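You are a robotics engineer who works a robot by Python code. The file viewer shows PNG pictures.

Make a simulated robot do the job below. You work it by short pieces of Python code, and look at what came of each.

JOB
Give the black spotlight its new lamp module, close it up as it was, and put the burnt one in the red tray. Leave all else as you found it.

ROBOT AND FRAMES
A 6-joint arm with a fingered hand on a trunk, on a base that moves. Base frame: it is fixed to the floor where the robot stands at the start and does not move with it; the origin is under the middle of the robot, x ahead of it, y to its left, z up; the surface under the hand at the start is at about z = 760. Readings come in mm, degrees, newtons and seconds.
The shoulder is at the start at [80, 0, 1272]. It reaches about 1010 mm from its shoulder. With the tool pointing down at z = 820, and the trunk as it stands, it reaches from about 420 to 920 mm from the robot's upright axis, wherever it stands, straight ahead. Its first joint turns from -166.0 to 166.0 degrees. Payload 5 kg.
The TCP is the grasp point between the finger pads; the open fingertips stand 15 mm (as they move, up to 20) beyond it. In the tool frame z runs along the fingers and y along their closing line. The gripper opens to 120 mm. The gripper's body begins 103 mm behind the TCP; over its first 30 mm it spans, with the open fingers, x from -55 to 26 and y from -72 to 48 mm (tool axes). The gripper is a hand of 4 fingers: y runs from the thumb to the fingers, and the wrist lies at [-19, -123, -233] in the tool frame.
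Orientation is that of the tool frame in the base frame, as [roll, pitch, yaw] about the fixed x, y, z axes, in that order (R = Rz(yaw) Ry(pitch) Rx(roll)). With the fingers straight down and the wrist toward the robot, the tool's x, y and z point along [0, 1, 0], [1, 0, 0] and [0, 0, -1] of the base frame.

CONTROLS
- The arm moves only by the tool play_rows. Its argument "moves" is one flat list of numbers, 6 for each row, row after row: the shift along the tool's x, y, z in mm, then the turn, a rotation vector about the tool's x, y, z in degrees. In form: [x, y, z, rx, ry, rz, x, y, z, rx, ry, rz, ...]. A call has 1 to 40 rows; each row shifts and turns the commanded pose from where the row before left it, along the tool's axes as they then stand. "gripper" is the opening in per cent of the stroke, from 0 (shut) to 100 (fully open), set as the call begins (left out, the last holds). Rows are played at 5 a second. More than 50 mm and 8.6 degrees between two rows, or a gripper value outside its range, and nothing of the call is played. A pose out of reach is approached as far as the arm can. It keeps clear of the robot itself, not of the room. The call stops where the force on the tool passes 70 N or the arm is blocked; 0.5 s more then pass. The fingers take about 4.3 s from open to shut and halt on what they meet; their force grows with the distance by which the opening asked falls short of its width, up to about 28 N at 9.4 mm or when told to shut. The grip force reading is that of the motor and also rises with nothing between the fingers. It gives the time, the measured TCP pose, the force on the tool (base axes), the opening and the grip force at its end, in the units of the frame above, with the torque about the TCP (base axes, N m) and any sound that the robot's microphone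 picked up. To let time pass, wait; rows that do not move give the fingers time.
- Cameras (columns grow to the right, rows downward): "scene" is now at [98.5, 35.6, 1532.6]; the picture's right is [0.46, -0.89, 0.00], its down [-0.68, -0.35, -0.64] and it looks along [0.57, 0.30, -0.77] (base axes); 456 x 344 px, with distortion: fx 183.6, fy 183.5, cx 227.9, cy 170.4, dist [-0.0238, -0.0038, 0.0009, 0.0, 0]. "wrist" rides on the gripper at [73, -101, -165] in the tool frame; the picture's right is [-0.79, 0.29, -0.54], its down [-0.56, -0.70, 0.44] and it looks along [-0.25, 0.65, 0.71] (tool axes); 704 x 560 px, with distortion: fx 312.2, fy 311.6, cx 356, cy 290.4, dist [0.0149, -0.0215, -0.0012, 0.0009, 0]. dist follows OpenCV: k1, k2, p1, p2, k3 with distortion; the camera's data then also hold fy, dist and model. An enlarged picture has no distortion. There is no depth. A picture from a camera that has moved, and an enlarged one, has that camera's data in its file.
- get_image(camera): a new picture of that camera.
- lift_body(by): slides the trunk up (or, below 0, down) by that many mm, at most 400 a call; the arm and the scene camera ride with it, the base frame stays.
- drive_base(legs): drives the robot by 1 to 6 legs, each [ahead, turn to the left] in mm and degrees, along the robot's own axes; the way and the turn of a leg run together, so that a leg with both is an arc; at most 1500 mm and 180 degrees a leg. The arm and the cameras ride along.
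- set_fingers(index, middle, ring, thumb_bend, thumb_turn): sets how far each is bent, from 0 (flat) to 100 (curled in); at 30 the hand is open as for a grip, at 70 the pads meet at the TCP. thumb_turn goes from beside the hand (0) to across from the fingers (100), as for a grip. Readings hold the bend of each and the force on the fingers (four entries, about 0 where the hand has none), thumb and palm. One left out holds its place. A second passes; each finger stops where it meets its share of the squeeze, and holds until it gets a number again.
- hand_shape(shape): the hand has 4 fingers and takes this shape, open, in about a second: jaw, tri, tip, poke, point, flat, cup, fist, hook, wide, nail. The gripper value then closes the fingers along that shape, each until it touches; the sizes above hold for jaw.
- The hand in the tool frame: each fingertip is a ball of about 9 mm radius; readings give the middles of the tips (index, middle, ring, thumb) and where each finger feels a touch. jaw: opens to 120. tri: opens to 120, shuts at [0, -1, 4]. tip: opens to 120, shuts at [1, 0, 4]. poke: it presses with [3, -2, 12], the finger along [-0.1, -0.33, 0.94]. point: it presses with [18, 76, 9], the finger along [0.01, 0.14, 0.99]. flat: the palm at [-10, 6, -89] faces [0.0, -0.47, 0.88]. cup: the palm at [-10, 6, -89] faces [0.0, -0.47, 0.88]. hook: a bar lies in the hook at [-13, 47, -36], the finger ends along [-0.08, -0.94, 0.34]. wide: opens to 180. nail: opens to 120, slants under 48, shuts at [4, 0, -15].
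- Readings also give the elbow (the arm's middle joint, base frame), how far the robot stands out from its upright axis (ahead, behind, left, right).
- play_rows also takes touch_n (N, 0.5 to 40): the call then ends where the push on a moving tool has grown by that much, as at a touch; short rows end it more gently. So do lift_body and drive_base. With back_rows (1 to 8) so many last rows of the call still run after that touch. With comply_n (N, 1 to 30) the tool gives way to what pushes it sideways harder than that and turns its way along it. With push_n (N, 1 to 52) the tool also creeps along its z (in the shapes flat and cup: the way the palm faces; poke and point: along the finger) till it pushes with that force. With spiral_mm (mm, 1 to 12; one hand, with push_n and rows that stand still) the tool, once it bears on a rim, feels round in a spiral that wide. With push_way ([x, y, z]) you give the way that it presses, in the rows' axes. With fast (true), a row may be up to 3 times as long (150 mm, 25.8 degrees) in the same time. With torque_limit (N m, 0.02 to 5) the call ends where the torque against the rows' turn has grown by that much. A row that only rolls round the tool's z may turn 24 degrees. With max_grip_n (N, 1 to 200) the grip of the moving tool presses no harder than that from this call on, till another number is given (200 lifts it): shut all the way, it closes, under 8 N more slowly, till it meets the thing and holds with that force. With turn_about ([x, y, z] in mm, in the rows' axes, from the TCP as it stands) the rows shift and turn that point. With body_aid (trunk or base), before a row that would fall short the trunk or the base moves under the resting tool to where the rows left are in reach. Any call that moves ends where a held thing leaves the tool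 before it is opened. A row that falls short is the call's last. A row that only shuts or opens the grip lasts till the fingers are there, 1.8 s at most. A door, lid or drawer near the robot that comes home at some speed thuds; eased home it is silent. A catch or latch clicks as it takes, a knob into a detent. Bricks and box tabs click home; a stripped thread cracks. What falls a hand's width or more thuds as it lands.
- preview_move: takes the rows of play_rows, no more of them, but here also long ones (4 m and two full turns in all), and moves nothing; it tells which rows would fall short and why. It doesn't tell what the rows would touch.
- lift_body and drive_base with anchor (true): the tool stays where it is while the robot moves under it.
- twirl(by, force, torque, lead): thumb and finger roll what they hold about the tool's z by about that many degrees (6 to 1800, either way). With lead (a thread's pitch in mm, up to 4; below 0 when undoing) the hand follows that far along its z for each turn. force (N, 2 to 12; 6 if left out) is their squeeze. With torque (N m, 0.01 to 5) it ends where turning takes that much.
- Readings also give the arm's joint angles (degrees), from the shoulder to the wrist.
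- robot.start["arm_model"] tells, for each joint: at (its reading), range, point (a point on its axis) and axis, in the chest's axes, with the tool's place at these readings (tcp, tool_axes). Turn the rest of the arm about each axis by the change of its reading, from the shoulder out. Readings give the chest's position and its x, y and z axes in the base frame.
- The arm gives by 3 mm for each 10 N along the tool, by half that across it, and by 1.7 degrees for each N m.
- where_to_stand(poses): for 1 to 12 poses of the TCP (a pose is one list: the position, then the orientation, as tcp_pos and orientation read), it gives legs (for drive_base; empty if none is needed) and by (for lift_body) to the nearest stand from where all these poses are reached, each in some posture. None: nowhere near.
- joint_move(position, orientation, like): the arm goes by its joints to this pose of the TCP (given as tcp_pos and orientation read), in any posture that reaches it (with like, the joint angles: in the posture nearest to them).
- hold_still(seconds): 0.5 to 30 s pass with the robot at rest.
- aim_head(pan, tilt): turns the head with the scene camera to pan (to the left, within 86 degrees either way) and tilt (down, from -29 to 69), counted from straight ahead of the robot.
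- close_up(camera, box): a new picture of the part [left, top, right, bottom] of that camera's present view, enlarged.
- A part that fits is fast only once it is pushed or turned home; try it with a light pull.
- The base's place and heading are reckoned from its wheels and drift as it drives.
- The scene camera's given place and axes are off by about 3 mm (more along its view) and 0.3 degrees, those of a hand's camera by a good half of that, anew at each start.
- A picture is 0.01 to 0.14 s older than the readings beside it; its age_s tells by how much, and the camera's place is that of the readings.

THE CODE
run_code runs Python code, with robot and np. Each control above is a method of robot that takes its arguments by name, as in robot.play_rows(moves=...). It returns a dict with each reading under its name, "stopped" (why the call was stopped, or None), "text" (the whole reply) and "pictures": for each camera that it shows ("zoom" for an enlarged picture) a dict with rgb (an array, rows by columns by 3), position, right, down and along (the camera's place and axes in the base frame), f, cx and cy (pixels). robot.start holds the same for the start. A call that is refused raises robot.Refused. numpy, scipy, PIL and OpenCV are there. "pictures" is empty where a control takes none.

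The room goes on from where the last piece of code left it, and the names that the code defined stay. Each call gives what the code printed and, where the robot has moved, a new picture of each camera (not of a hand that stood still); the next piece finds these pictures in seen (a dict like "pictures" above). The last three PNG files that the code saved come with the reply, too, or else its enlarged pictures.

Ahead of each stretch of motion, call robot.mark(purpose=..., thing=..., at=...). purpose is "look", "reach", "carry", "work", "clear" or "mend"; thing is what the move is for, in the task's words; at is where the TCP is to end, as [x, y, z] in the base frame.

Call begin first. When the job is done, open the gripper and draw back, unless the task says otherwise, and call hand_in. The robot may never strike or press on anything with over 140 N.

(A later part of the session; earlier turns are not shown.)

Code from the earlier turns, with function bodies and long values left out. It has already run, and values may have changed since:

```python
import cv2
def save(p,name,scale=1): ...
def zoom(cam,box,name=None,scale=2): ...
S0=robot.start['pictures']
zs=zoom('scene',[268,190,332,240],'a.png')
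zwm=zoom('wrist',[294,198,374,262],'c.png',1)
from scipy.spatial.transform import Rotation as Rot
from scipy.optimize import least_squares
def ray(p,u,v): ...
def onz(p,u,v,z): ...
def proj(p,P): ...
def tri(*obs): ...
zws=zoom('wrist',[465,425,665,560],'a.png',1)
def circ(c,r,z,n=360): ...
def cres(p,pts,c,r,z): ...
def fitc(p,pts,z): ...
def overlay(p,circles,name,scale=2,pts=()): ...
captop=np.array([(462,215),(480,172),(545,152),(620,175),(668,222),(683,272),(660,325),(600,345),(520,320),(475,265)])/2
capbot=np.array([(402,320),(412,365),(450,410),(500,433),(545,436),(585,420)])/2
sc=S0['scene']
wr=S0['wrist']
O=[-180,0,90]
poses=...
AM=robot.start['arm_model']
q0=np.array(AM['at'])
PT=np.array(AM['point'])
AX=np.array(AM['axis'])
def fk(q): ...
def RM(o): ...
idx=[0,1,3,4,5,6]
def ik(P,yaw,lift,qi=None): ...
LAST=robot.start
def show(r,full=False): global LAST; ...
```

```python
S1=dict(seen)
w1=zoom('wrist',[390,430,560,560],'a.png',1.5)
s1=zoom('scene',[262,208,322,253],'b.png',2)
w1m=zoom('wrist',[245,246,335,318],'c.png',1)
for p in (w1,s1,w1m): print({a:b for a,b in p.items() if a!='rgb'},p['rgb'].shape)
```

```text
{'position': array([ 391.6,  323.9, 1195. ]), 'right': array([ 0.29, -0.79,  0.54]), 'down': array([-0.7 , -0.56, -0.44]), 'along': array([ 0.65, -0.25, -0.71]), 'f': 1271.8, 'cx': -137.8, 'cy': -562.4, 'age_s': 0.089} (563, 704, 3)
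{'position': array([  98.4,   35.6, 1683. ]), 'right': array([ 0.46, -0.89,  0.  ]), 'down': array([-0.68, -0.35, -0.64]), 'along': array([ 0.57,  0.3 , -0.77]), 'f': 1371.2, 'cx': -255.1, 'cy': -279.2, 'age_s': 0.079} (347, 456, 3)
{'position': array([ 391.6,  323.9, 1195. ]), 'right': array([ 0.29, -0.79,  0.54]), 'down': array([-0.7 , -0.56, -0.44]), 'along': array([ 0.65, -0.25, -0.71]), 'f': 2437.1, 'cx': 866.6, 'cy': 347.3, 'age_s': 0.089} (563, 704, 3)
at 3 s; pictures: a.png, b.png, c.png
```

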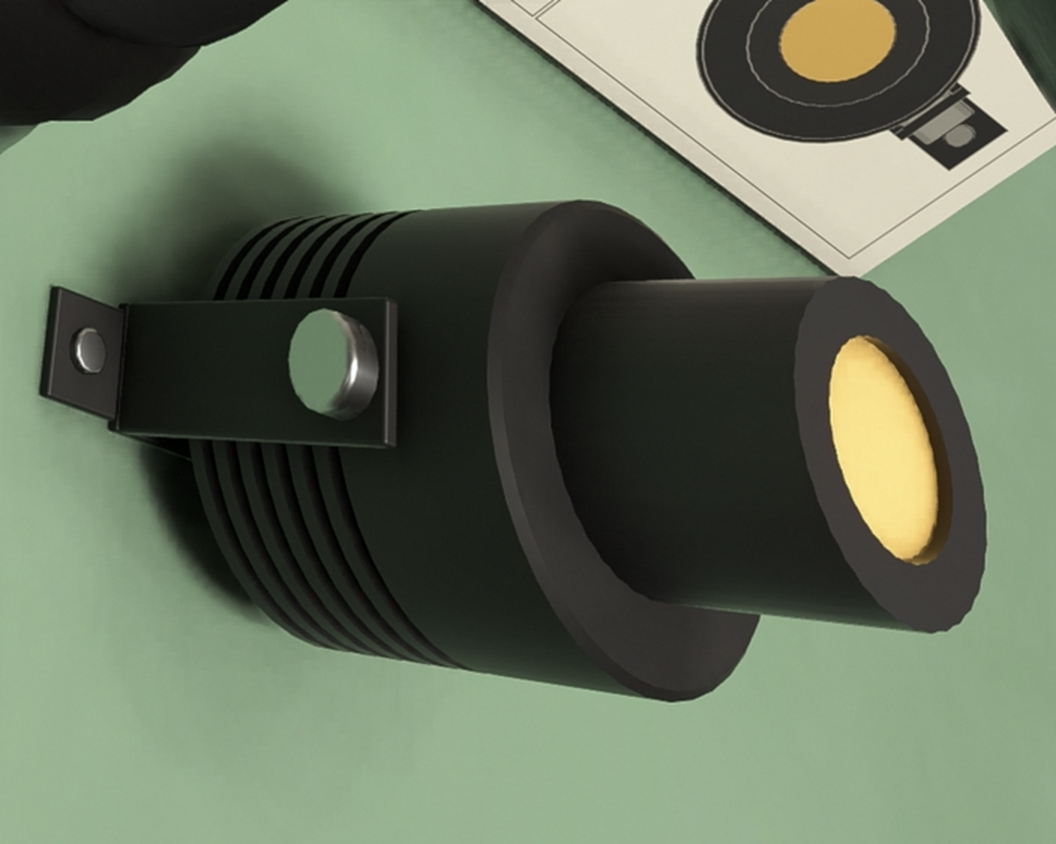

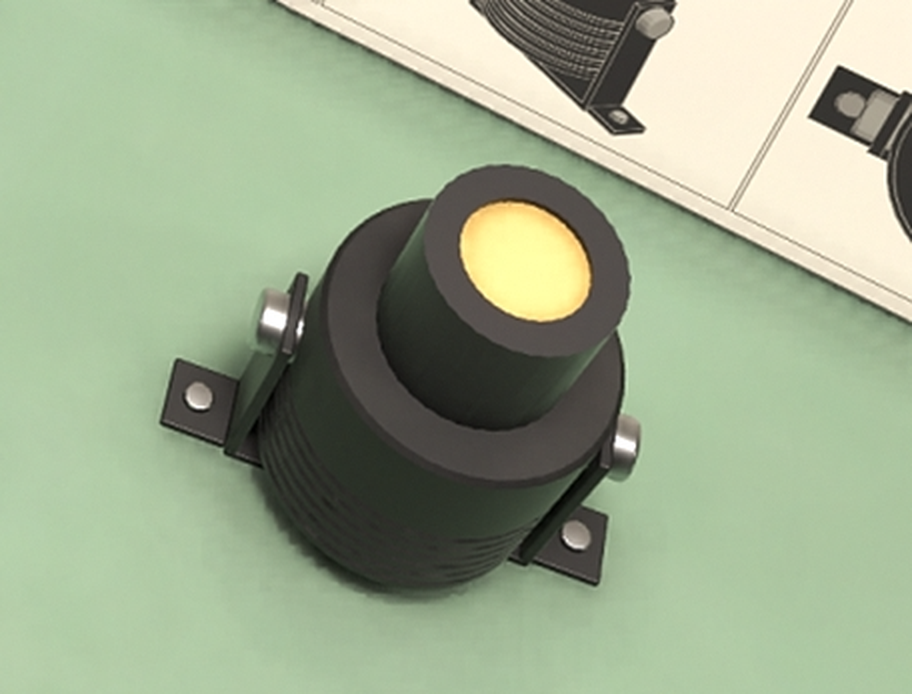

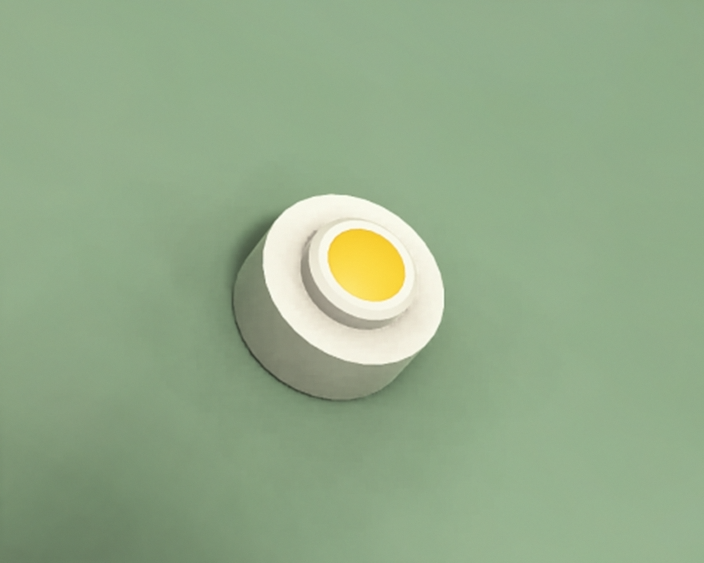

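```python
ct1=np.array([(795,370),(805,310),(845,276),(890,295),(940,365),(975,455),(986,540),(972,605),(935,632),(885,610),(835,530),(805,445)])/1.5
cb1=np.array([(550,380),(560,325),(590,290),(560,460),(590,535),(630,586),(660,602)])/1.5
for z in (925,930,935): print(z,fitc(w1,ct1,z),fitc(zs,captop,z))
for z in (872,875,878): print(z,fitc(w1,cb1,z),fitc(zs,capbot,z),fitc(zws,[(475,270),(490,320),(515,370),(545,405),(570,420)],z))
print(tri((w1m,366.5,264.5),(zwm,391,234)))
def pose(r=None):
    r=r or LAST
    return np.array(r['tcp_pos'],float),RM(r['orientation'])
def rows_for(Ps,Rs,P0,R0):
    rows=[]
    for P,R in zip(Ps,Rs):
        rows+=list(R0.T@(P-P0))+list(Rot.from_matrix(R0.T@R).as_rotvec(degrees=True));P0,R0=P,R
    return [float(x) for x in rows]
def path(P0,R0,way,R1,step=35,blend=30,nmin=2,maxturn=6):
    pts=[np.array(P0,float)]+[np.array(w,float) for w in way]
    dense=[pts[0]]
    for i in range(1,len(pts)-1):
        a,b,c=pts[i-1],pts[i],pts[i+1]
        bl=blend[i-1] if hasattr(blend,'__len__') else blend
        la,lc=np.linalg.norm(b-a),np.linalg.norm(c-b)
        ra=min(bl,la*(1 if i==1 else .5));rc=min(bl,lc*(1 if i==len(pts)-2 else .5))
        A=b+(a-b)/la*ra;C=b+(c-b)/lc*rc
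        for t in np.linspace(0,1,15): dense.append((1-t)**2*A+2*t*(1-t)*b+t*t*C)
    dense.append(pts[-1]);dense=np.array(dense)
    s=np.r_[0,np.cumsum(np.linalg.norm(np.diff(dense,axis=0),axis=1))]
    rv=Rot.from_matrix(R0.T@R1).as_rotvec()
    n=int(max(nmin,np.ceil(s[-1]*1.3/step),np.ceil(np.degrees(np.linalg.norm(rv))*1.3/maxturn)));n=min(n,40)
    t=(np.arange(n)+.5)/n;v=np.minimum(1,np.minimum(t,1-t)/.23);u=np.cumsum(v)/v.sum()
    Ps=[np.array([np.interp(x*s[-1],s,dense[:,k]) for k in range(3)]) for x in u]
    Rs=[R0@Rot.from_rotvec(rv*x).as_matrix() for x in u]
    return Ps,Rs
YAW=130
def go(way,yaw=None,R=None,step=35,blend=30,nmin=2,preview=False,still=0,**kw):
    P0,R0=pose()
    if np.ndim(way)==1: way=[way]
    R1=R if R is not None else RM([-180,0,YAW if yaw is None else yaw])
    Ps,Rs=path(P0,R0,way,R1,step,blend,nmin)
    rows=rows_for(Ps,Rs,P0,R0)+[0.]*6*still
    if preview: print(len(rows)//6,robot.preview_move(moves=rows)['text']);return
    return show(robot.play_rows(moves=rows,**kw))
def rel(d,n=1,still=0,**kw):
    P0,R0=pose();v=R0.T@np.array(d,float)/n
    return show(robot.play_rows(moves=[float(x) for x in list(v)+[0,0,0]]*n+[0.]*6*still,**kw))
go([[523,-77,1010],[523,-77,970]],preview=True,blend=40)
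```

```text
925 (array([523.83, -93.04,  29.34]), 0.81) (array([529.78, -78.15,  29.  ]), 0.74)
930 (array([521.38, -85.32,  28.8 ]), 0.8) (array([526.23, -77.21,  28.77]), 0.74)
935 (array([518.93, -77.6 ,  28.26]), 0.78) (array([522.68, -76.28,  28.53]), 0.73)
872 (array([521.71, -86.07,  29.08]), 0.34) (array([526.34, -77.28,  28.27]), 0.25) (array([523.22, -90.8 ,  28.04]), 0.66)
875 (array([520.51, -82.27,  28.81]), 0.34) (array([524.4 , -76.77,  28.14]), 0.25) (array([520.97, -83.62,  27.56]), 0.65)
878 (array([519.3 , -78.46,  28.54]), 0.34) (array([522.45, -76.26,  28.02]), 0.25) (array([518.72, -76.44,  27.07]), 0.64)
(array([702.29, 289.22, 788.2 ]), [1.06, 1.06])
14 every row is in reach
fingertips at the last pose, as now bent (base frame): [[568.0, -26.0, 966.0], [583.0, -42.0, 965.0], [538.0, -109.0, 1030.0], [470.0, -123.0, 968.0]]
at 3 s; pictures: scene, wrist
```

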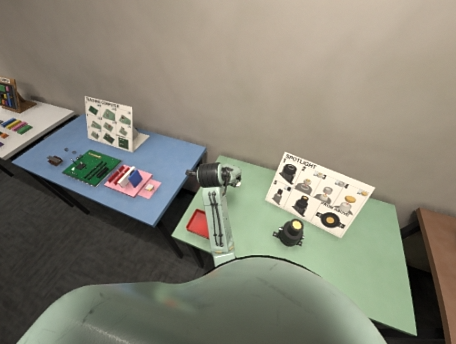

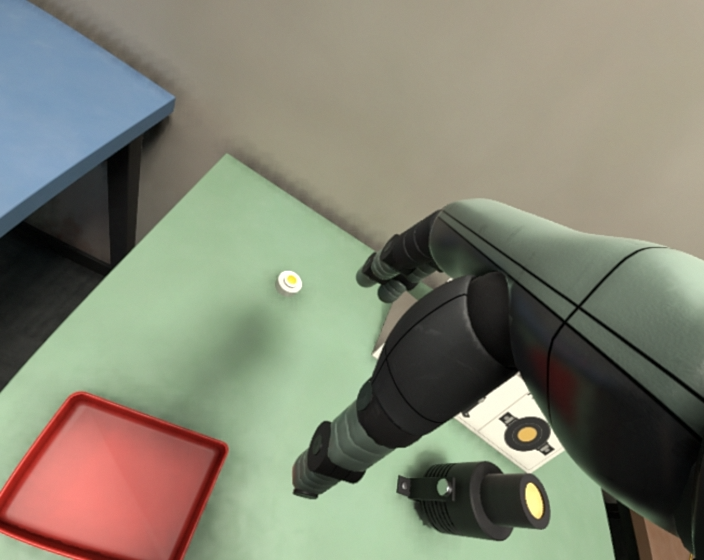

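```python
CAMLOG=[(robot.start,S0['wrist']),(LAST,S1['wrist'])]
robot.mark(purpose='reach',thing='black cap of the spotlight',at=[521,-77,915])
r=go([[521,-77,1005],[521,-77,958]],blend=45,gripper=75)
def wpic():
    p=robot.get_image(camera='wrist')['pictures']['wrist'];CAMLOG.append((LAST,p))
    P,R=pose();print('cam in tool',R.T@(p['position']-P),R.T@p['right'],R.T@p['along'])
    return p
def zat(cam,P,half,name=None,scale=None):
    p=robot.get_image(camera=cam)['pictures'][cam];u,v=proj(p,P)[0];H,W=p['rgb'].shape[:2]
    hh=half*H/W;u=np.clip(u,half,W-half);v=np.clip(v,hh,H-hh)
    return zoom(cam,[int(round(u-half)),int(round(v-hh)),int(round(u+half)),int(round(v+hh))],name,scale or (1.5 if cam=='wrist' else 2))
np.set_printoptions(precision=3,suppress=True)
p=wpic()
w2=zat('wrist',[521,-77,905],100,'a.png')
s2=zat('scene',[521,-77,920],36,'b.png')
```

```text
stopped: None
time: 6.5 | tcp_pos: [520.3, -76.7, 957.4] | orientation: [179.8, -0.2, 129.8] | contact_force: [-0.5, 0.1, 0.3] | wrist_torque: [-0.01, 0.0, -0.04] | gripper_width: 90.6 | finger_force: 0.1 | finger forces: [0.0, 0.0, 0.1, 0.0, 0.1, 0.1] | fingertips: [[10.6, 54.1, 4.8], [-10.5, 53.8, 5.3], [-33.3, -7.2, -64.5], [0.0, -55.5, 3.9]] | joints allow a turn about the tool's z of: [120.0, -20.0]
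cam in tool [  72.164 -100.657 -165.101] [-0.79   0.286 -0.542] [-0.253  0.653  0.714]
at 7 s; pictures: scene, wrist, a.png, b.png
```

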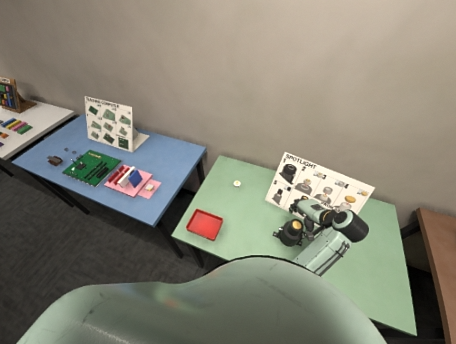

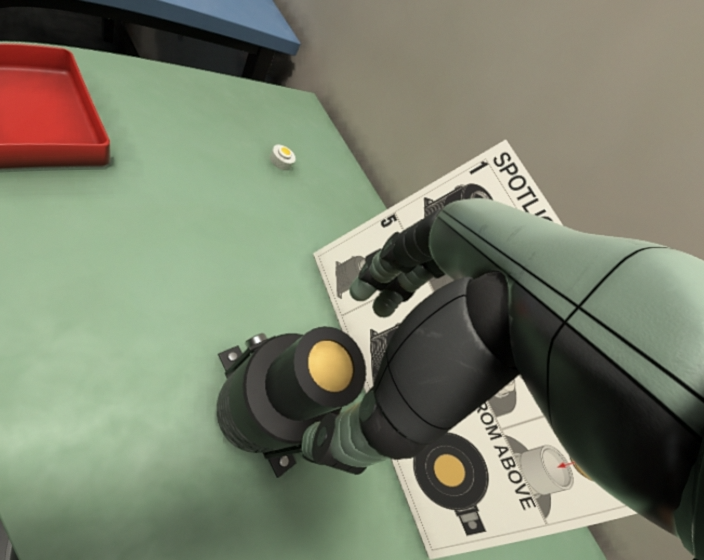

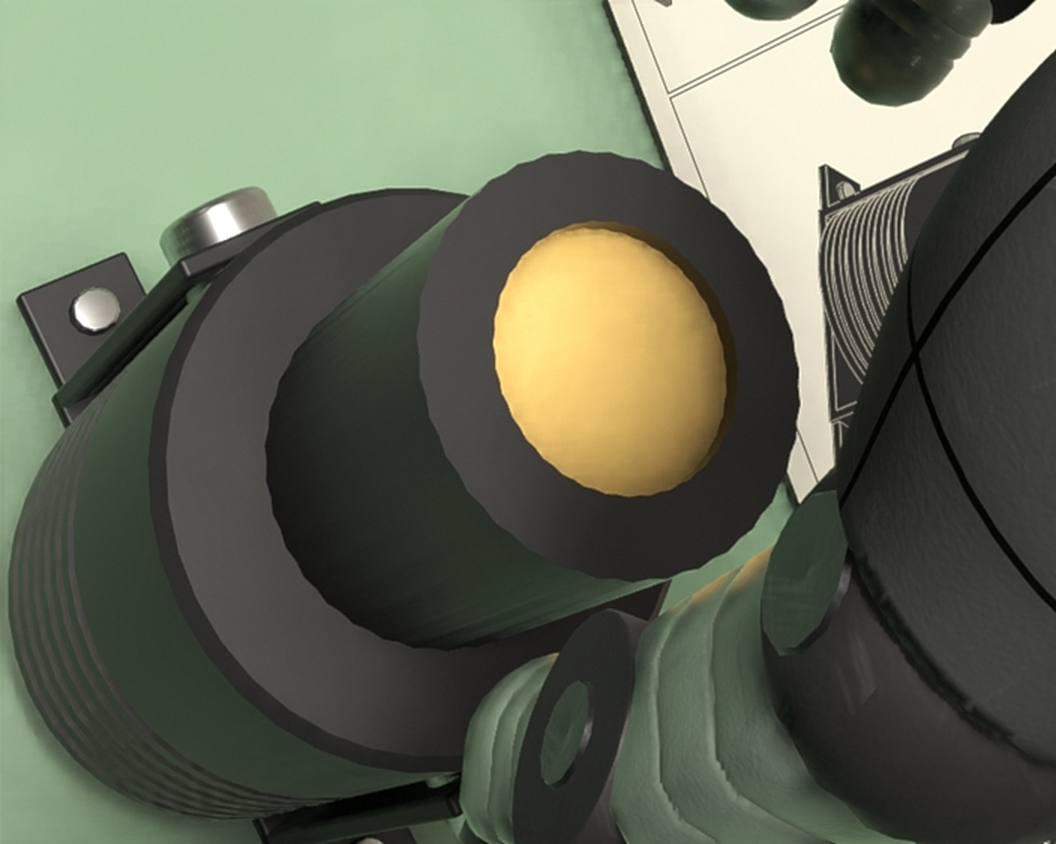

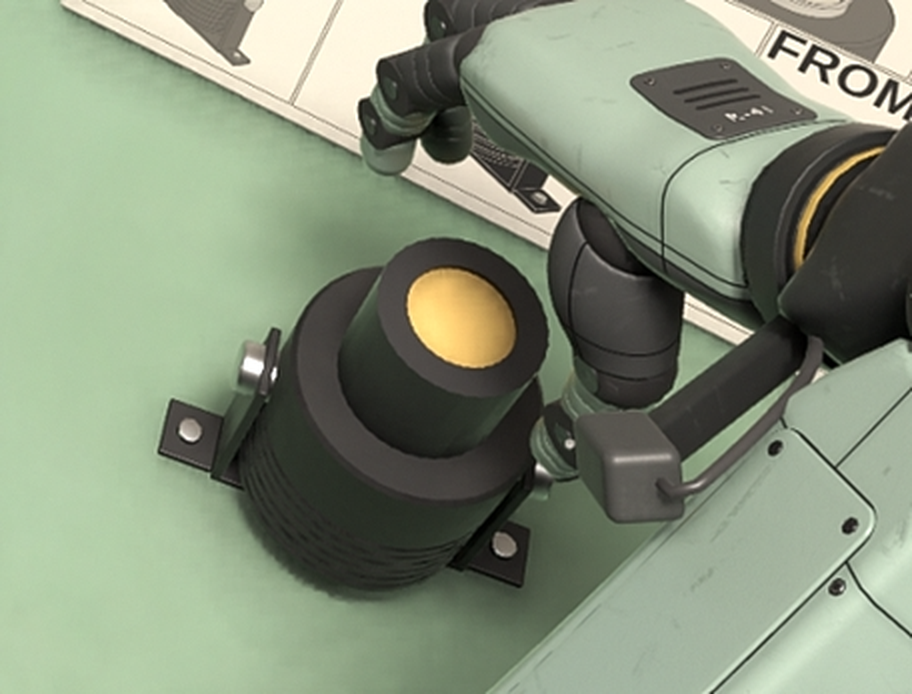

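```python
from scipy.ndimage import map_coordinates, gaussian_filter
def snap(p,pts,w=4,closed=False):
    "move hand-picked outline points onto the nearest edge, normal from an ellipse fit"
    pts=np.array(pts,float);im=gaussian_filter(np.sqrt(np.asarray(p['rgb'],float)),(1,1,0))
    (ex,ey),(a,b),an=cv2.fitEllipse(pts.astype(np.float32));an=np.radians(an)
    Rm=np.array([[np.cos(an),-np.sin(an)],[np.sin(an),np.cos(an)]]);out=[]
    for q in pts:
        l=Rm.T@(q-[ex,ey]);n=Rm@(l/np.array([a,b])**2);n/=np.linalg.norm(n)
        t=np.arange(-w,w+.01,.25);L=q+t[:,None]*n
        pr=np.array([map_coordinates(im[...,k],[L[:,1],L[:,0]],order=1) for k in range(3)])
        g=gaussian_filter(np.linalg.norm(np.gradient(pr,axis=1),axis=0),2);out.append(L[np.argmax(g)])
    return np.array(out)
def edges(p,c,r,z,arcs=((0,360),),w=4,da=3,gmin=0.02):
    im=gaussian_filter(np.sqrt(np.asarray(p['rgb'],float)),(1,1,0));out=[];H,W=im.shape[:2]
    for a0,a1 in arcs:
        for a in np.radians(np.arange(a0,a1,da)):
            f=lambda a:proj(p,[c[0]+r*np.cos(a),c[1]+r*np.sin(a),z])[0]
            q=f(a);tg=f(a+.01)-q;n=np.array([tg[1],-tg[0]])/np.linalg.norm(tg)
            if not(w<q[0]<W-w-1 and w<q[1]<H-w-1): continue
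            t=np.arange(-w,w+.01,.25);L=q+t[:,None]*n
            pr=np.array([map_coordinates(im[...,k],[L[:,1],L[:,0]],order=1) for k in range(3)])
            g=gaussian_filter(np.linalg.norm(np.gradient(pr,axis=1),axis=0),2);i=np.argmax(g)
            if g[i]>gmin and 0<i<len(t)-1: out.append(L[i])
    return np.array(out)
def S(pts,s): return (np.array(pts,float)+.5)/s-.5
ct2=snap(w2,S([(418,340),(430,260),(470,195),(525,163),(590,151),(660,168),(730,218),(785,310),(799,400),(780,485),(720,558),(625,580),(540,553),(470,490),(430,410)],1.5))
cb2=snap(w2,S([(266,440),(275,385),(300,345),(270,500),(290,555),(330,608),(380,637),(440,649)],1.5))
h2=snap(w2,S([(166,460),(176,385),(205,315),(250,258),(175,540),(205,620),(260,690),(340,743),(420,757)],1.5),3)
for z in (930,932,934,936): print(z,fitc(w2,ct2,z))
for z in (874,876,878,880): print(z,fitc(w2,cb2,z),fitc(w2,h2,z))
print(tri((w2,97/1.5,310/1.5),(w1,92/1.5,350/1.5),(zws,80,236)))
zoom('wrist',[490,400,620,530],'a.png',1.5)
st=zoom('scene',[180,170,260,245],'b.png',2)
```

```text
930 (array([523.241, -74.983,  29.34 ]), 0.15)
932 (array([521.926, -75.103,  29.035]), 0.15)
934 (array([520.611, -75.222,  28.73 ]), 0.14)
936 (array([519.295, -75.342,  28.425]), 0.14)
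874 (array([522.643, -75.122,  29.326]), 0.1) (array([522.443, -75.133,  43.767]), 0.08)
876 (array([521.629, -75.213,  29.09 ]), 0.1) (array([521.43 , -75.224,  43.415]), 0.08)
878 (array([520.615, -75.305,  28.853]), 0.1) (array([520.418, -75.316,  43.062]), 0.08)
880 (array([519.601, -75.396,  28.617]), 0.1) (array([519.405, -75.408,  42.71 ]), 0.08)
(array([513.476, -14.383, 771.02 ]), [0.54, 0.85, 0.63])
at 7 s; pictures: a.png, b.png
```

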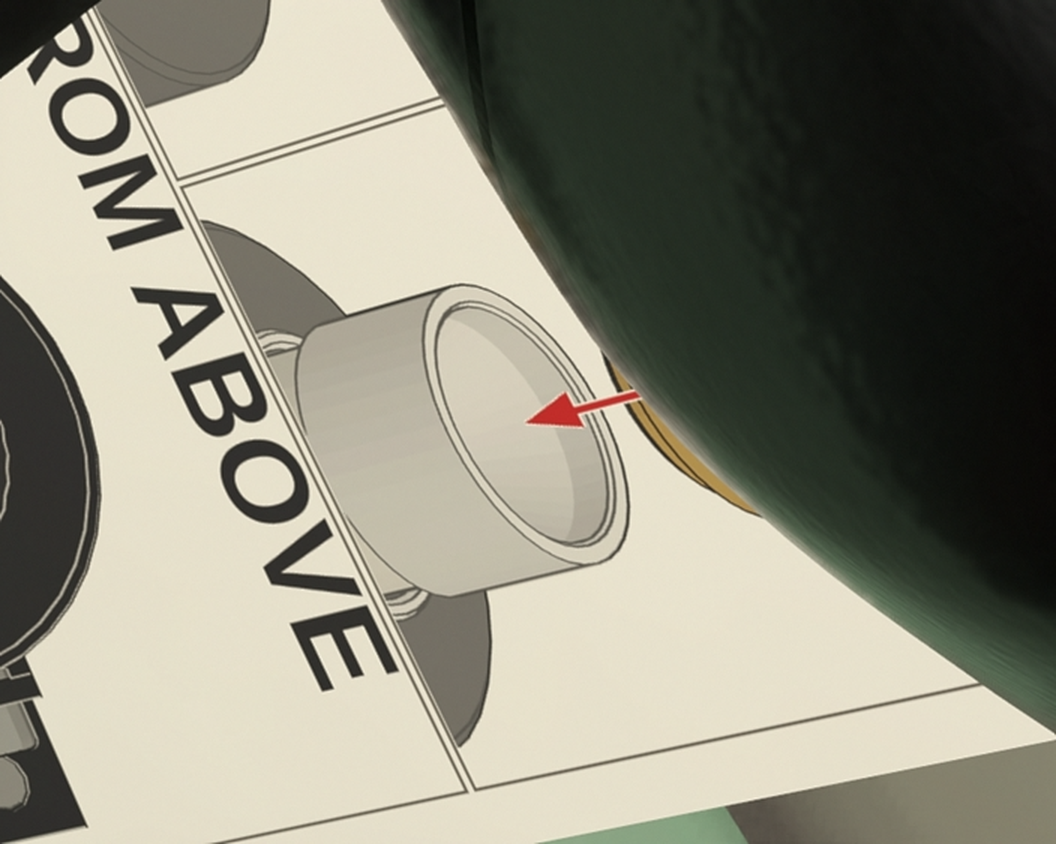

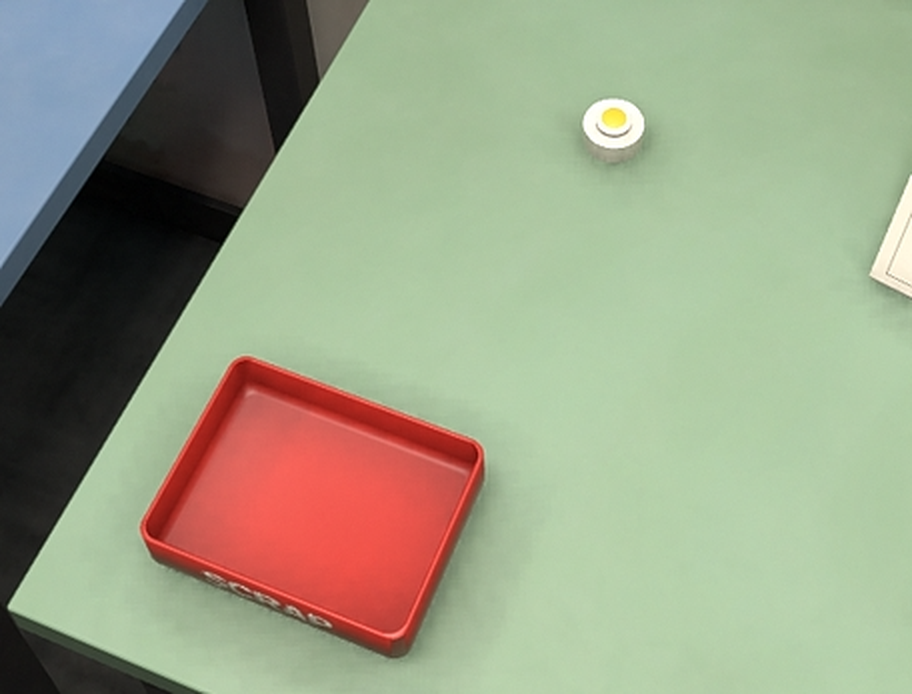

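```python
robot.mark(purpose='reach',thing='black cap of the spotlight',at=[520,-75.5,921])
r=go([520,-75.5,921],step=14,gripper=62,touch_n=4)
r=show(robot.play_rows(moves=[0.]*6*4,gripper=0,max_grip_n=14),True)
p=wpic()
w3=zat('wrist',[521,-77,905],110,'a.png')
s3=zat('scene',[521,-77,920],36,'b.png')
```

```text
stopped: None
time: 8.4 | tcp_pos: [520.3, -76.8, 921.5] | orientation: [179.9, 0.1, 130.2] | contact_force: [-0.2, 0.3, 0.0] | wrist_torque: [-0.02, 0.02, -0.02] | gripper_width: 74.5 | finger_force: 0.1 | finger forces: [0.1, 0.0, 0.0, 0.0, 0.0, 0.0] | fingertips: [[12.2, 45.9, 4.9], [-12.7, 45.4, 5.2], [-33.1, -8.1, -66.0], [0.4, -47.2, 3.5]] | joints allow a turn about the tool's z of: [120.0, -30.0]
time: 10.8
tcp_pos: [520.4, -76.8, 921.3]
orientation: [-180.0, 0.2, 130.2]
contact_force: [-0.2, 0.1, 0.1]
mean force: [0.29, 0.13, 0.09]
wrist_torque: [-0.02, 0.01, -0.01]
gripper_width: 47.0
finger_force: 13.8
shape: tri
bend: [54.0, 55.0, 100.0, 54.0, 100.0]
finger forces: [7.1, 6.9, 0.0, 0.0, 13.4, 0.0]
fingertips: [[11.5, 32.9, 4.5], [-11.7, 31.2, 4.6], [-33.1, -5.7, -76.5], [-0.2, -36.3, 3.4]]
touch: [[10.5, 25.7, 4.0], [-9.0, 24.5, 4.6], -, [1.8, -29.6, 3.5]]
joint angles: [25.4, 6.0, 0.0, 113.2, 33.7, -99.8, -54.0]
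elbow: [152.7, -36.0, 1023.5]
joints allow a turn about the tool's z of: [120.0, -30.0]
trunk travel left (down, up): [-702.0, 138.0]
robot x, y, heading: [1.5, -1.0, 0.0]
stands out: [592.0, 296.0, 338.0, 338.0]
chest position: [0.0, -0.4, 1422.9]
chest axes: [[1.0, 0.0, -0.0001], [0.0, 1.0, 0.0], [0.0001, 0.0, 1.0]]
head pan, tilt: [27.5, 49.9]
cam in tool [  72.81  -101.248 -164.855] [-0.788  0.289 -0.544] [-0.253  0.654  0.713]
at 11 s; pictures: scene, wrist, a.png, b.png
```

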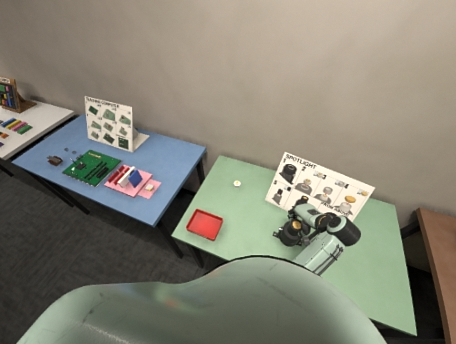

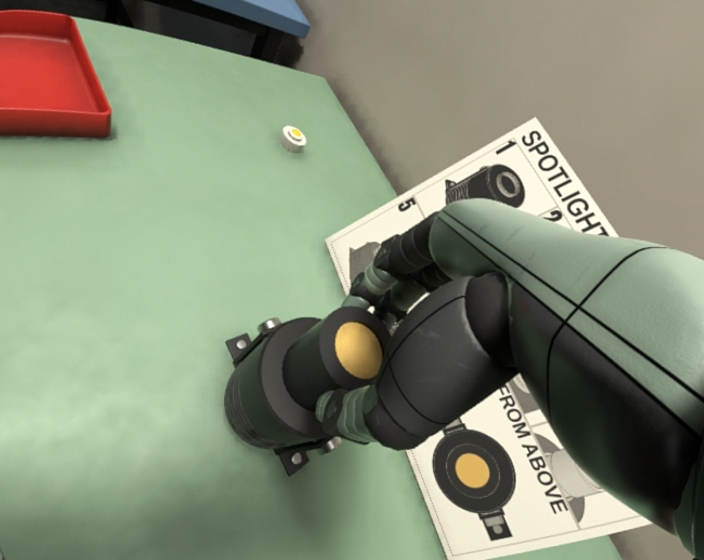

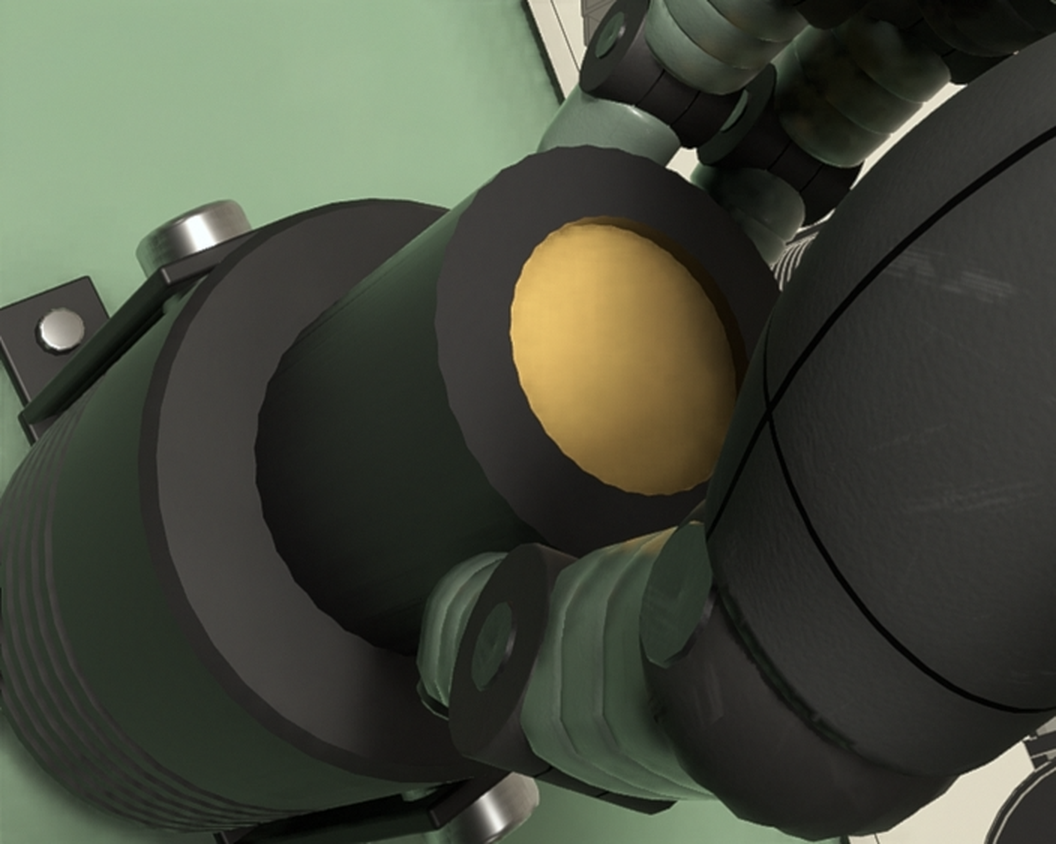

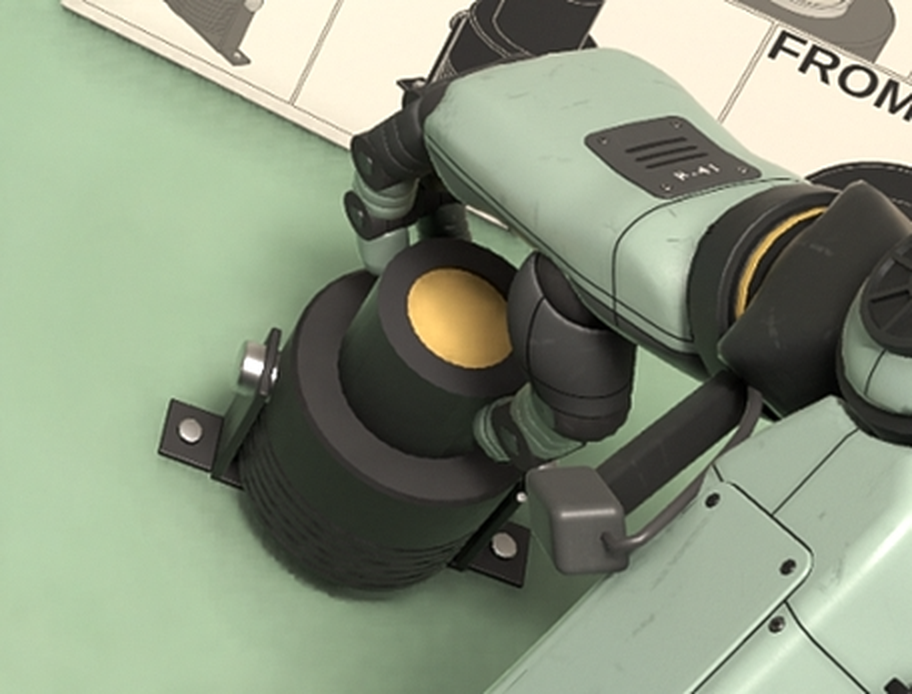

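```python
def tipcirc(r=None):
    r=r or LAST;T=np.array(r['fingertips'])[[0,1,3]]
    s=least_squares(lambda q:np.hypot(T[:,0]-q[0],T[:,1]-q[1])-q[2],[0,0,30]).x
    P,R=pose(r);return s,P+R@[s[0],s[1],T[:,2].mean()]
print(tipcirc())
ct3=snap(w3,S([(435,320),(447,245),(482,187),(535,155),(590,146),(660,166),(730,220),(772,280),(448,410),(490,490),(545,542)],1.5))
cb3=snap(w3,S([(255,450),(262,400),(290,347),(262,510),(285,565),(330,620),(380,648)],1.5))
h3=snap(w3,S([(157,460),(167,385),(195,315),(245,252),(166,540),(196,620),(255,700),(340,762),(420,780)],1.5),4)
for z in (934,936,938): print(z,fitc(w3,ct3,z))
for z in (878,880,882): print(z,fitc(w3,cb3,z),fitc(w3,h3,z))
CAP_HOME=LAST
robot.mark(purpose='work',thing='black cap of the spotlight',at=[520.4,-76.8,931])
r=rel([0,0,10],n=5,touch_n=10,still=2)
```

```text
(array([ 2.332, -1.139, 35.252]), array([518.034, -75.765, 917.125]))
934 (array([520.18 , -75.402,  29.034]), 0.36)
936 (array([518.541, -75.543,  28.652]), 0.36)
938 (array([516.902, -75.683,  28.269]), 0.35)
878 (array([519.658, -75.286,  28.583]), 0.14) (array([521.956, -76.503,  45.361]), 0.87)
880 (array([518.466, -75.39 ,  28.308]), 0.14) (array([520.742, -76.595,  44.924]), 0.86)
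882 (array([517.273, -75.494,  28.033]), 0.14) (array([519.527, -76.688,  44.488]), 0.85)
stopped: stopped in row 4: the force on the tool changed by as much as was asked; the commanded pose now lies on the row's line, as far along as the tool got
time: 12.2 | tcp_pos: [520.7, -76.7, 921.7] | orientation: [-180.0, 0.1, 130.2] | contact_force: [-1.1, -0.2, -2.5] | wrist_torque: [0.04, -0.01, 0.03] | gripper_width: 45.7 | finger_force: 13.9 | finger forces: [6.7, 6.3, 0.0, 0.1, 13.4, 0.0] | fingertips: [[11.3, 32.0, 4.6], [-11.7, 31.2, 4.6], [-33.1, -6.2, -78.6], [-0.2, -36.3, 3.4]] | touch: [[10.1, 25.9, 5.6], [-8.9, 24.8, 4.2], -, [1.3, -28.8, 4.7]] | joints allow a turn about the tool's z of: [120.0, -30.0] | stopped in row 4: the force on the tool changed by as much as was asked; the commanded pose now lies on the row's line, as far along as the tool got
at 12 s; pictures: scene, wrist
```

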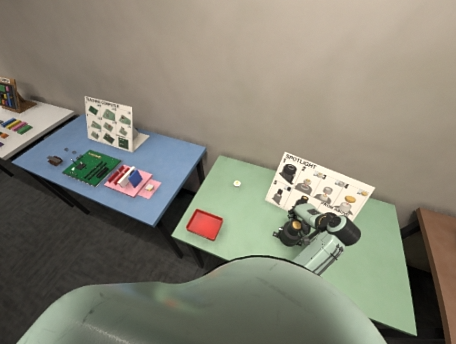

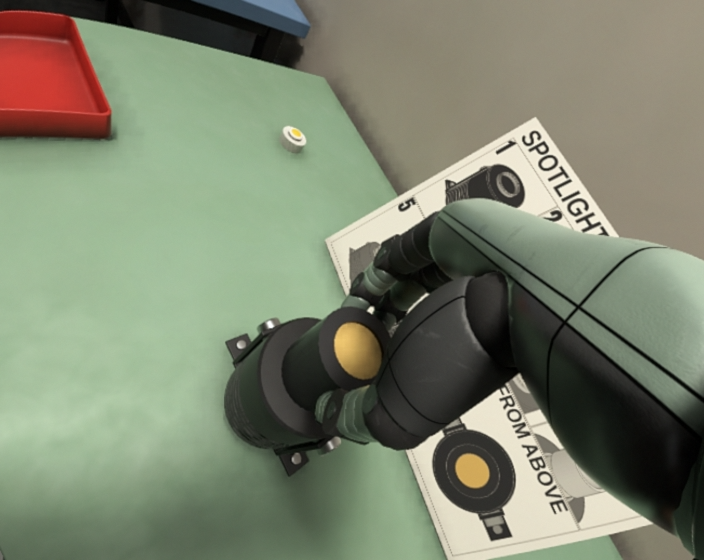

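```python
zoom('wrist',[450,140,560,228],'a.png',1.5)
w4=zat('wrist',[521,-77,905],110,'b.png')
zoom('scene',[264,180,304,210],'c.png',2)
```

```text
at 12 s; pictures: a.png, b.png, c.png
```

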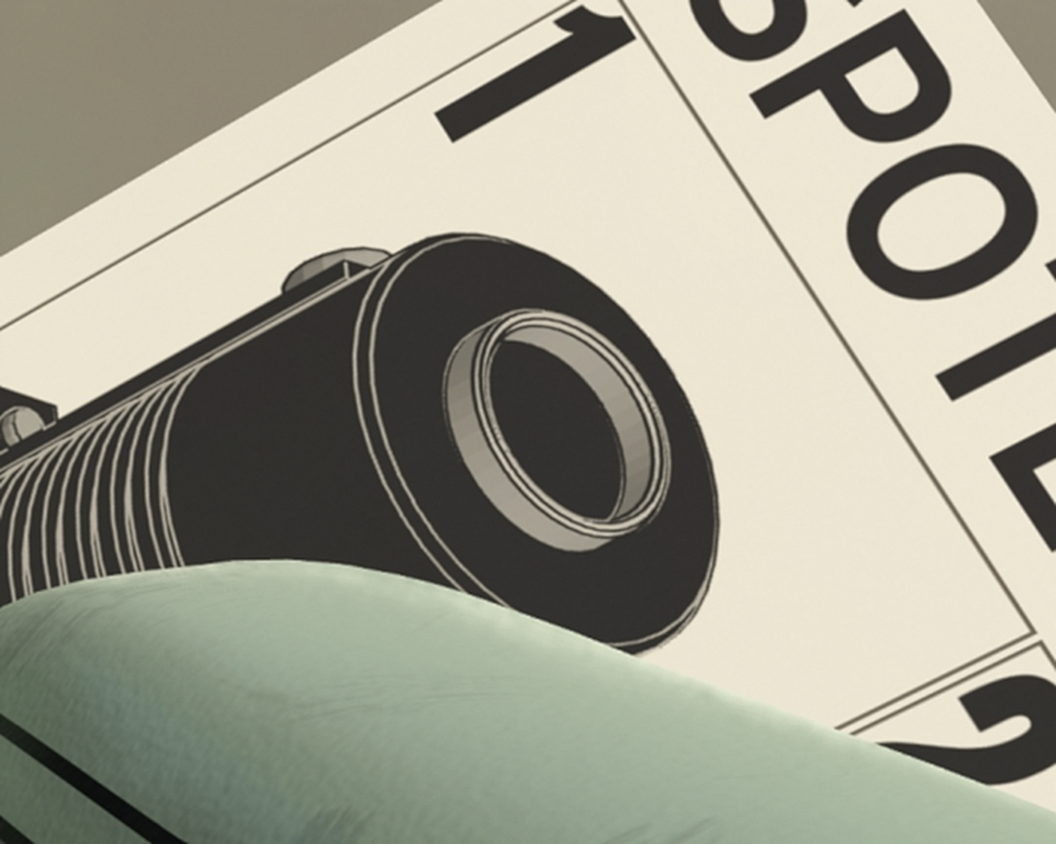

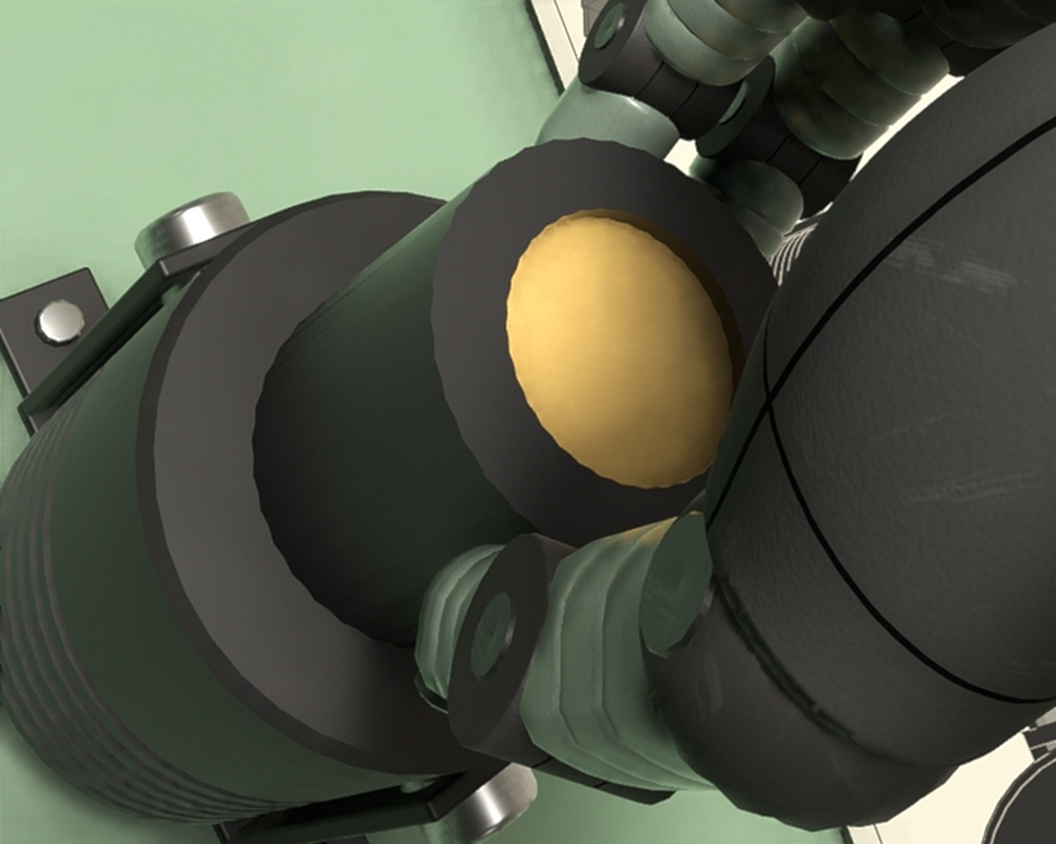

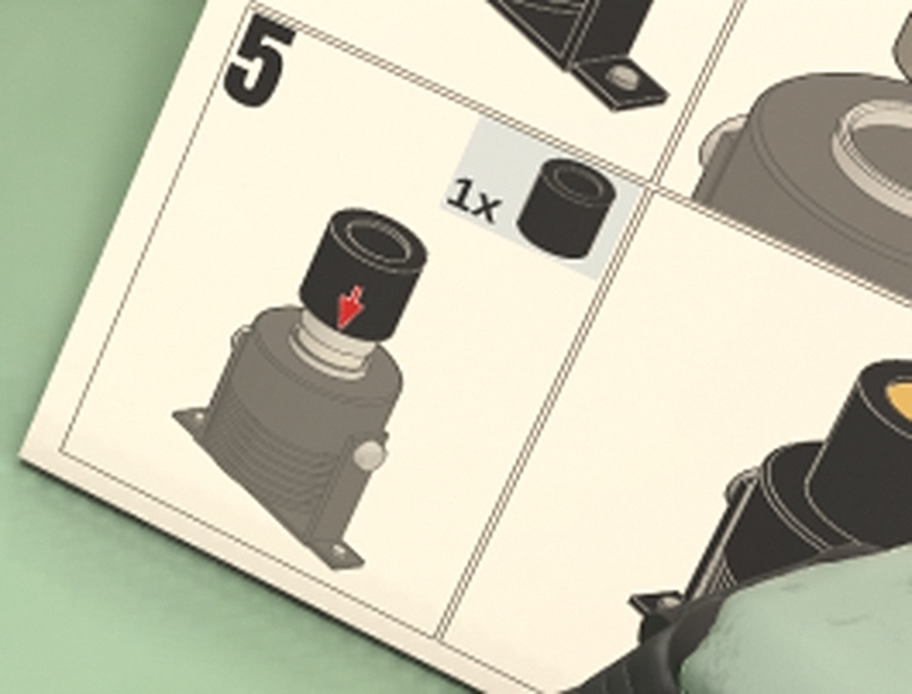

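```python
robot.mark(purpose='work',thing='black cap of the spotlight',at=[520.4,-76.8,936])
r=show(robot.play_rows(moves=[0.]*6*2+[0,0,-1.5,0,0,0]*9,gripper=0,max_grip_n=26,touch_n=22))
print(tipcirc())
w4=zat('wrist',[521,-77,905],110,'a.png')
```

```text
stopped: stopped in row 10: the force on the tool changed by as much as was asked; the commanded pose now lies on the row's line, as far along as the tool got
time: 14.8 | tcp_pos: [521.6, -77.4, 922.2] | orientation: [179.9, 0.2, 130.3] | contact_force: [-2.6, 2.0, -8.1] | wrist_torque: [0.01, -0.02, 0.07] | gripper_width: 41.6 | finger_force: 25.5 | finger forces: [13.0, 11.1, 0.0, 0.1, 24.5, 0.1] | fingertips: [[11.8, 31.2, 4.3], [-12.8, 29.1, 5.3], [-32.8, -4.4, -78.7], [-0.2, -36.3, 3.4]] | touch: [[10.5, 24.3, 4.9], [-10.1, 23.9, 4.7], -, [2.2, -29.0, 3.6]] | joints allow a turn about the tool's z of: [120.0, -30.0] | stopped in row 10: the force on the tool changed by as much as was asked; the commanded pose now lies on the row's line, as far along as the tool got
(array([ 2.237, -1.917, 34.47 ]), array([518.707, -76.94 , 917.856]))
at 15 s; pictures: scene, wrist, a.png
```

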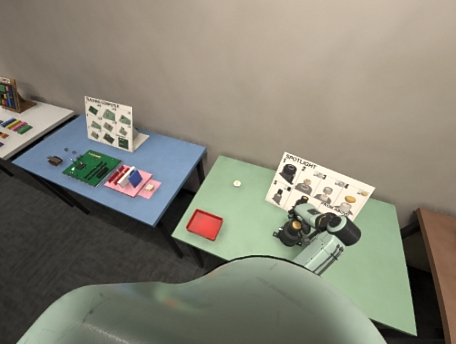

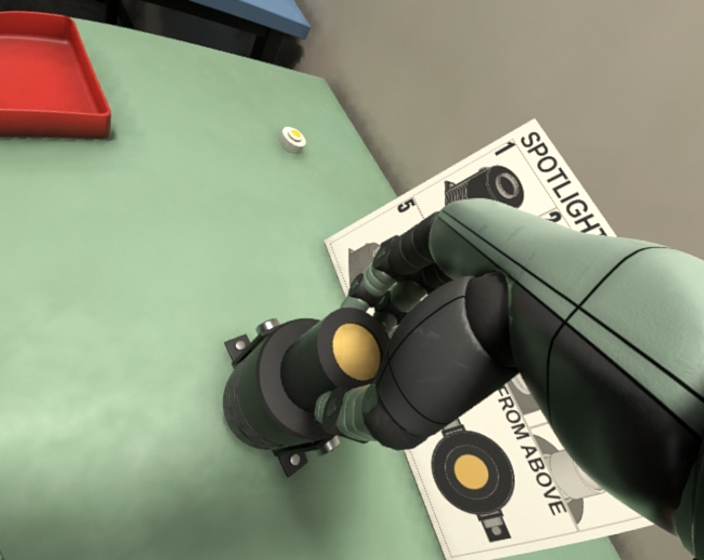

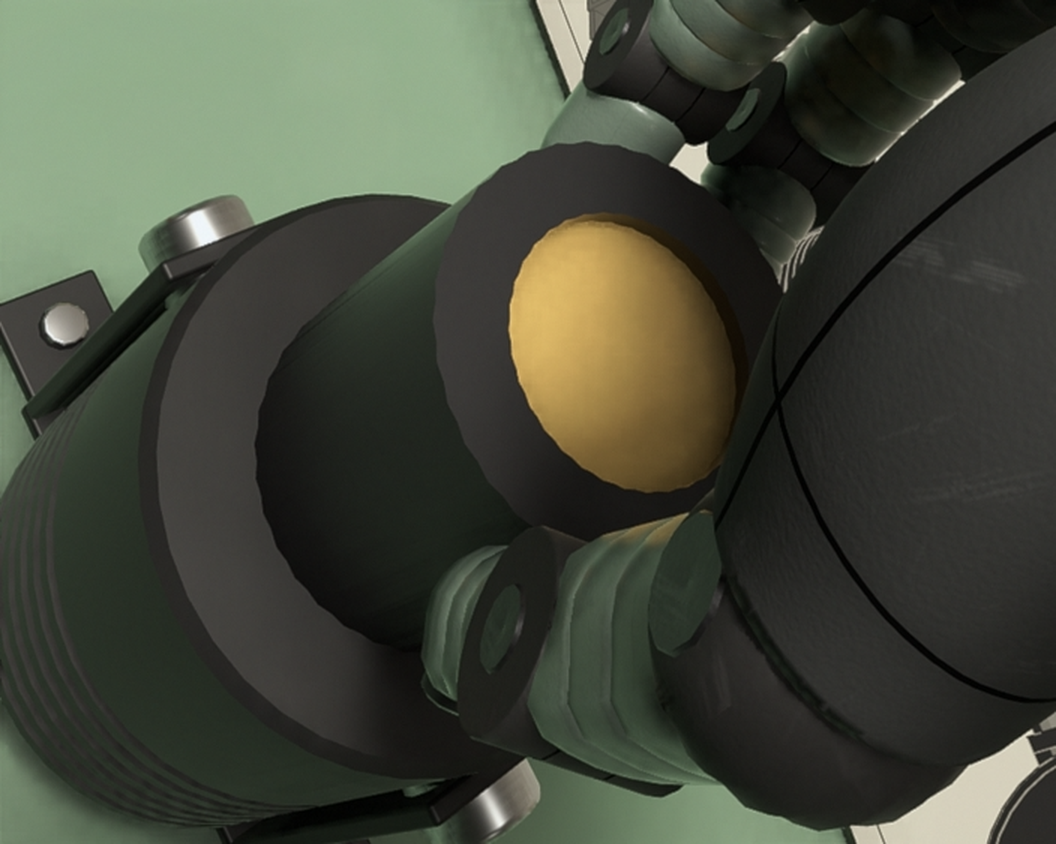

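```python
print(robot.preview_move(moves=[0,0,0,0,0,-3]*12)['text'])
robot.mark(purpose='work',thing='black cap of the spotlight',at=[521,-77,922])
r=show(robot.play_rows(moves=[0,0,1.0,0,0,-2]+[0,0,0,0,0,-3]*9,turn_about=[2.2,-1.9,0],torque_limit=0.6),True)
print(tipcirc())
w4=zat('wrist',[521,-77,905],110,'a.png')
s4=zat('scene',[521,-77,920],36,'b.png')
```

```text
would fall short: row 12 (row 12: joint 5 at its end (1 is at the shoulder); short by 2.0 mm and 3.0 degrees; the last pose is in reach with the trunk moved by 50.0 mm; with body_aid the robot looks for a place from which the rows are in reach)
fingertips at the last pose, as now bent (base frame): [[517.0, -44.0, 919.0], [540.0, -51.0, 919.0], [552.0, -89.0, 1002.0], [512.0, -112.0, 920.0]]
time: 17.4
tcp_pos: [521.1, -74.7, 922.1]
orientation: [-179.9, 0.0, 159.0]
contact_force: [-0.4, 1.2, -1.8]
wrist_torque: [0.11, -0.05, -0.01]
gripper_width: 41.9
finger_force: 26.6
shape: tri
bend: [55.0, 56.0, 100.0, 55.0, 100.0]
finger forces: [12.6, 15.0, 0.0, 0.0, 25.0, 0.0]
fingertips: [[11.8, 31.2, 4.3], [-11.2, 30.0, 4.7], [-32.8, -4.4, -78.7], [-1.0, -35.8, 4.1]]
touch: [[11.3, 25.8, 5.6], [-9.2, 24.6, 5.7], -, [0.3, -29.2, 4.4]]
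joint angles: [25.3, 14.3, 0.0, 102.3, 40.8, -113.5, -76.4]
elbow: [204.2, -62.1, 1041.4]
joints allow a turn about the tool's z of: [150.0, 0.0]
trunk travel left (down, up): [-702.0, 138.0]
robot x, y, heading: [1.5, -1.0, 0.0]
stands out: [588.0, 296.0, 338.0, 338.0]
chest position: [0.7, 0.2, 1421.9]
chest axes: [[1.0, 0.0001, -0.0003], [-0.0001, 1.0, -0.0001], [0.0003, 0.0001, 1.0]]
head pan, tilt: [27.5, 49.9]
(array([ 1.982, -1.647, 34.283]), array([518.656, -75.534, 917.736]))
at 17 s; pictures: scene, wrist, a.png, b.png
```

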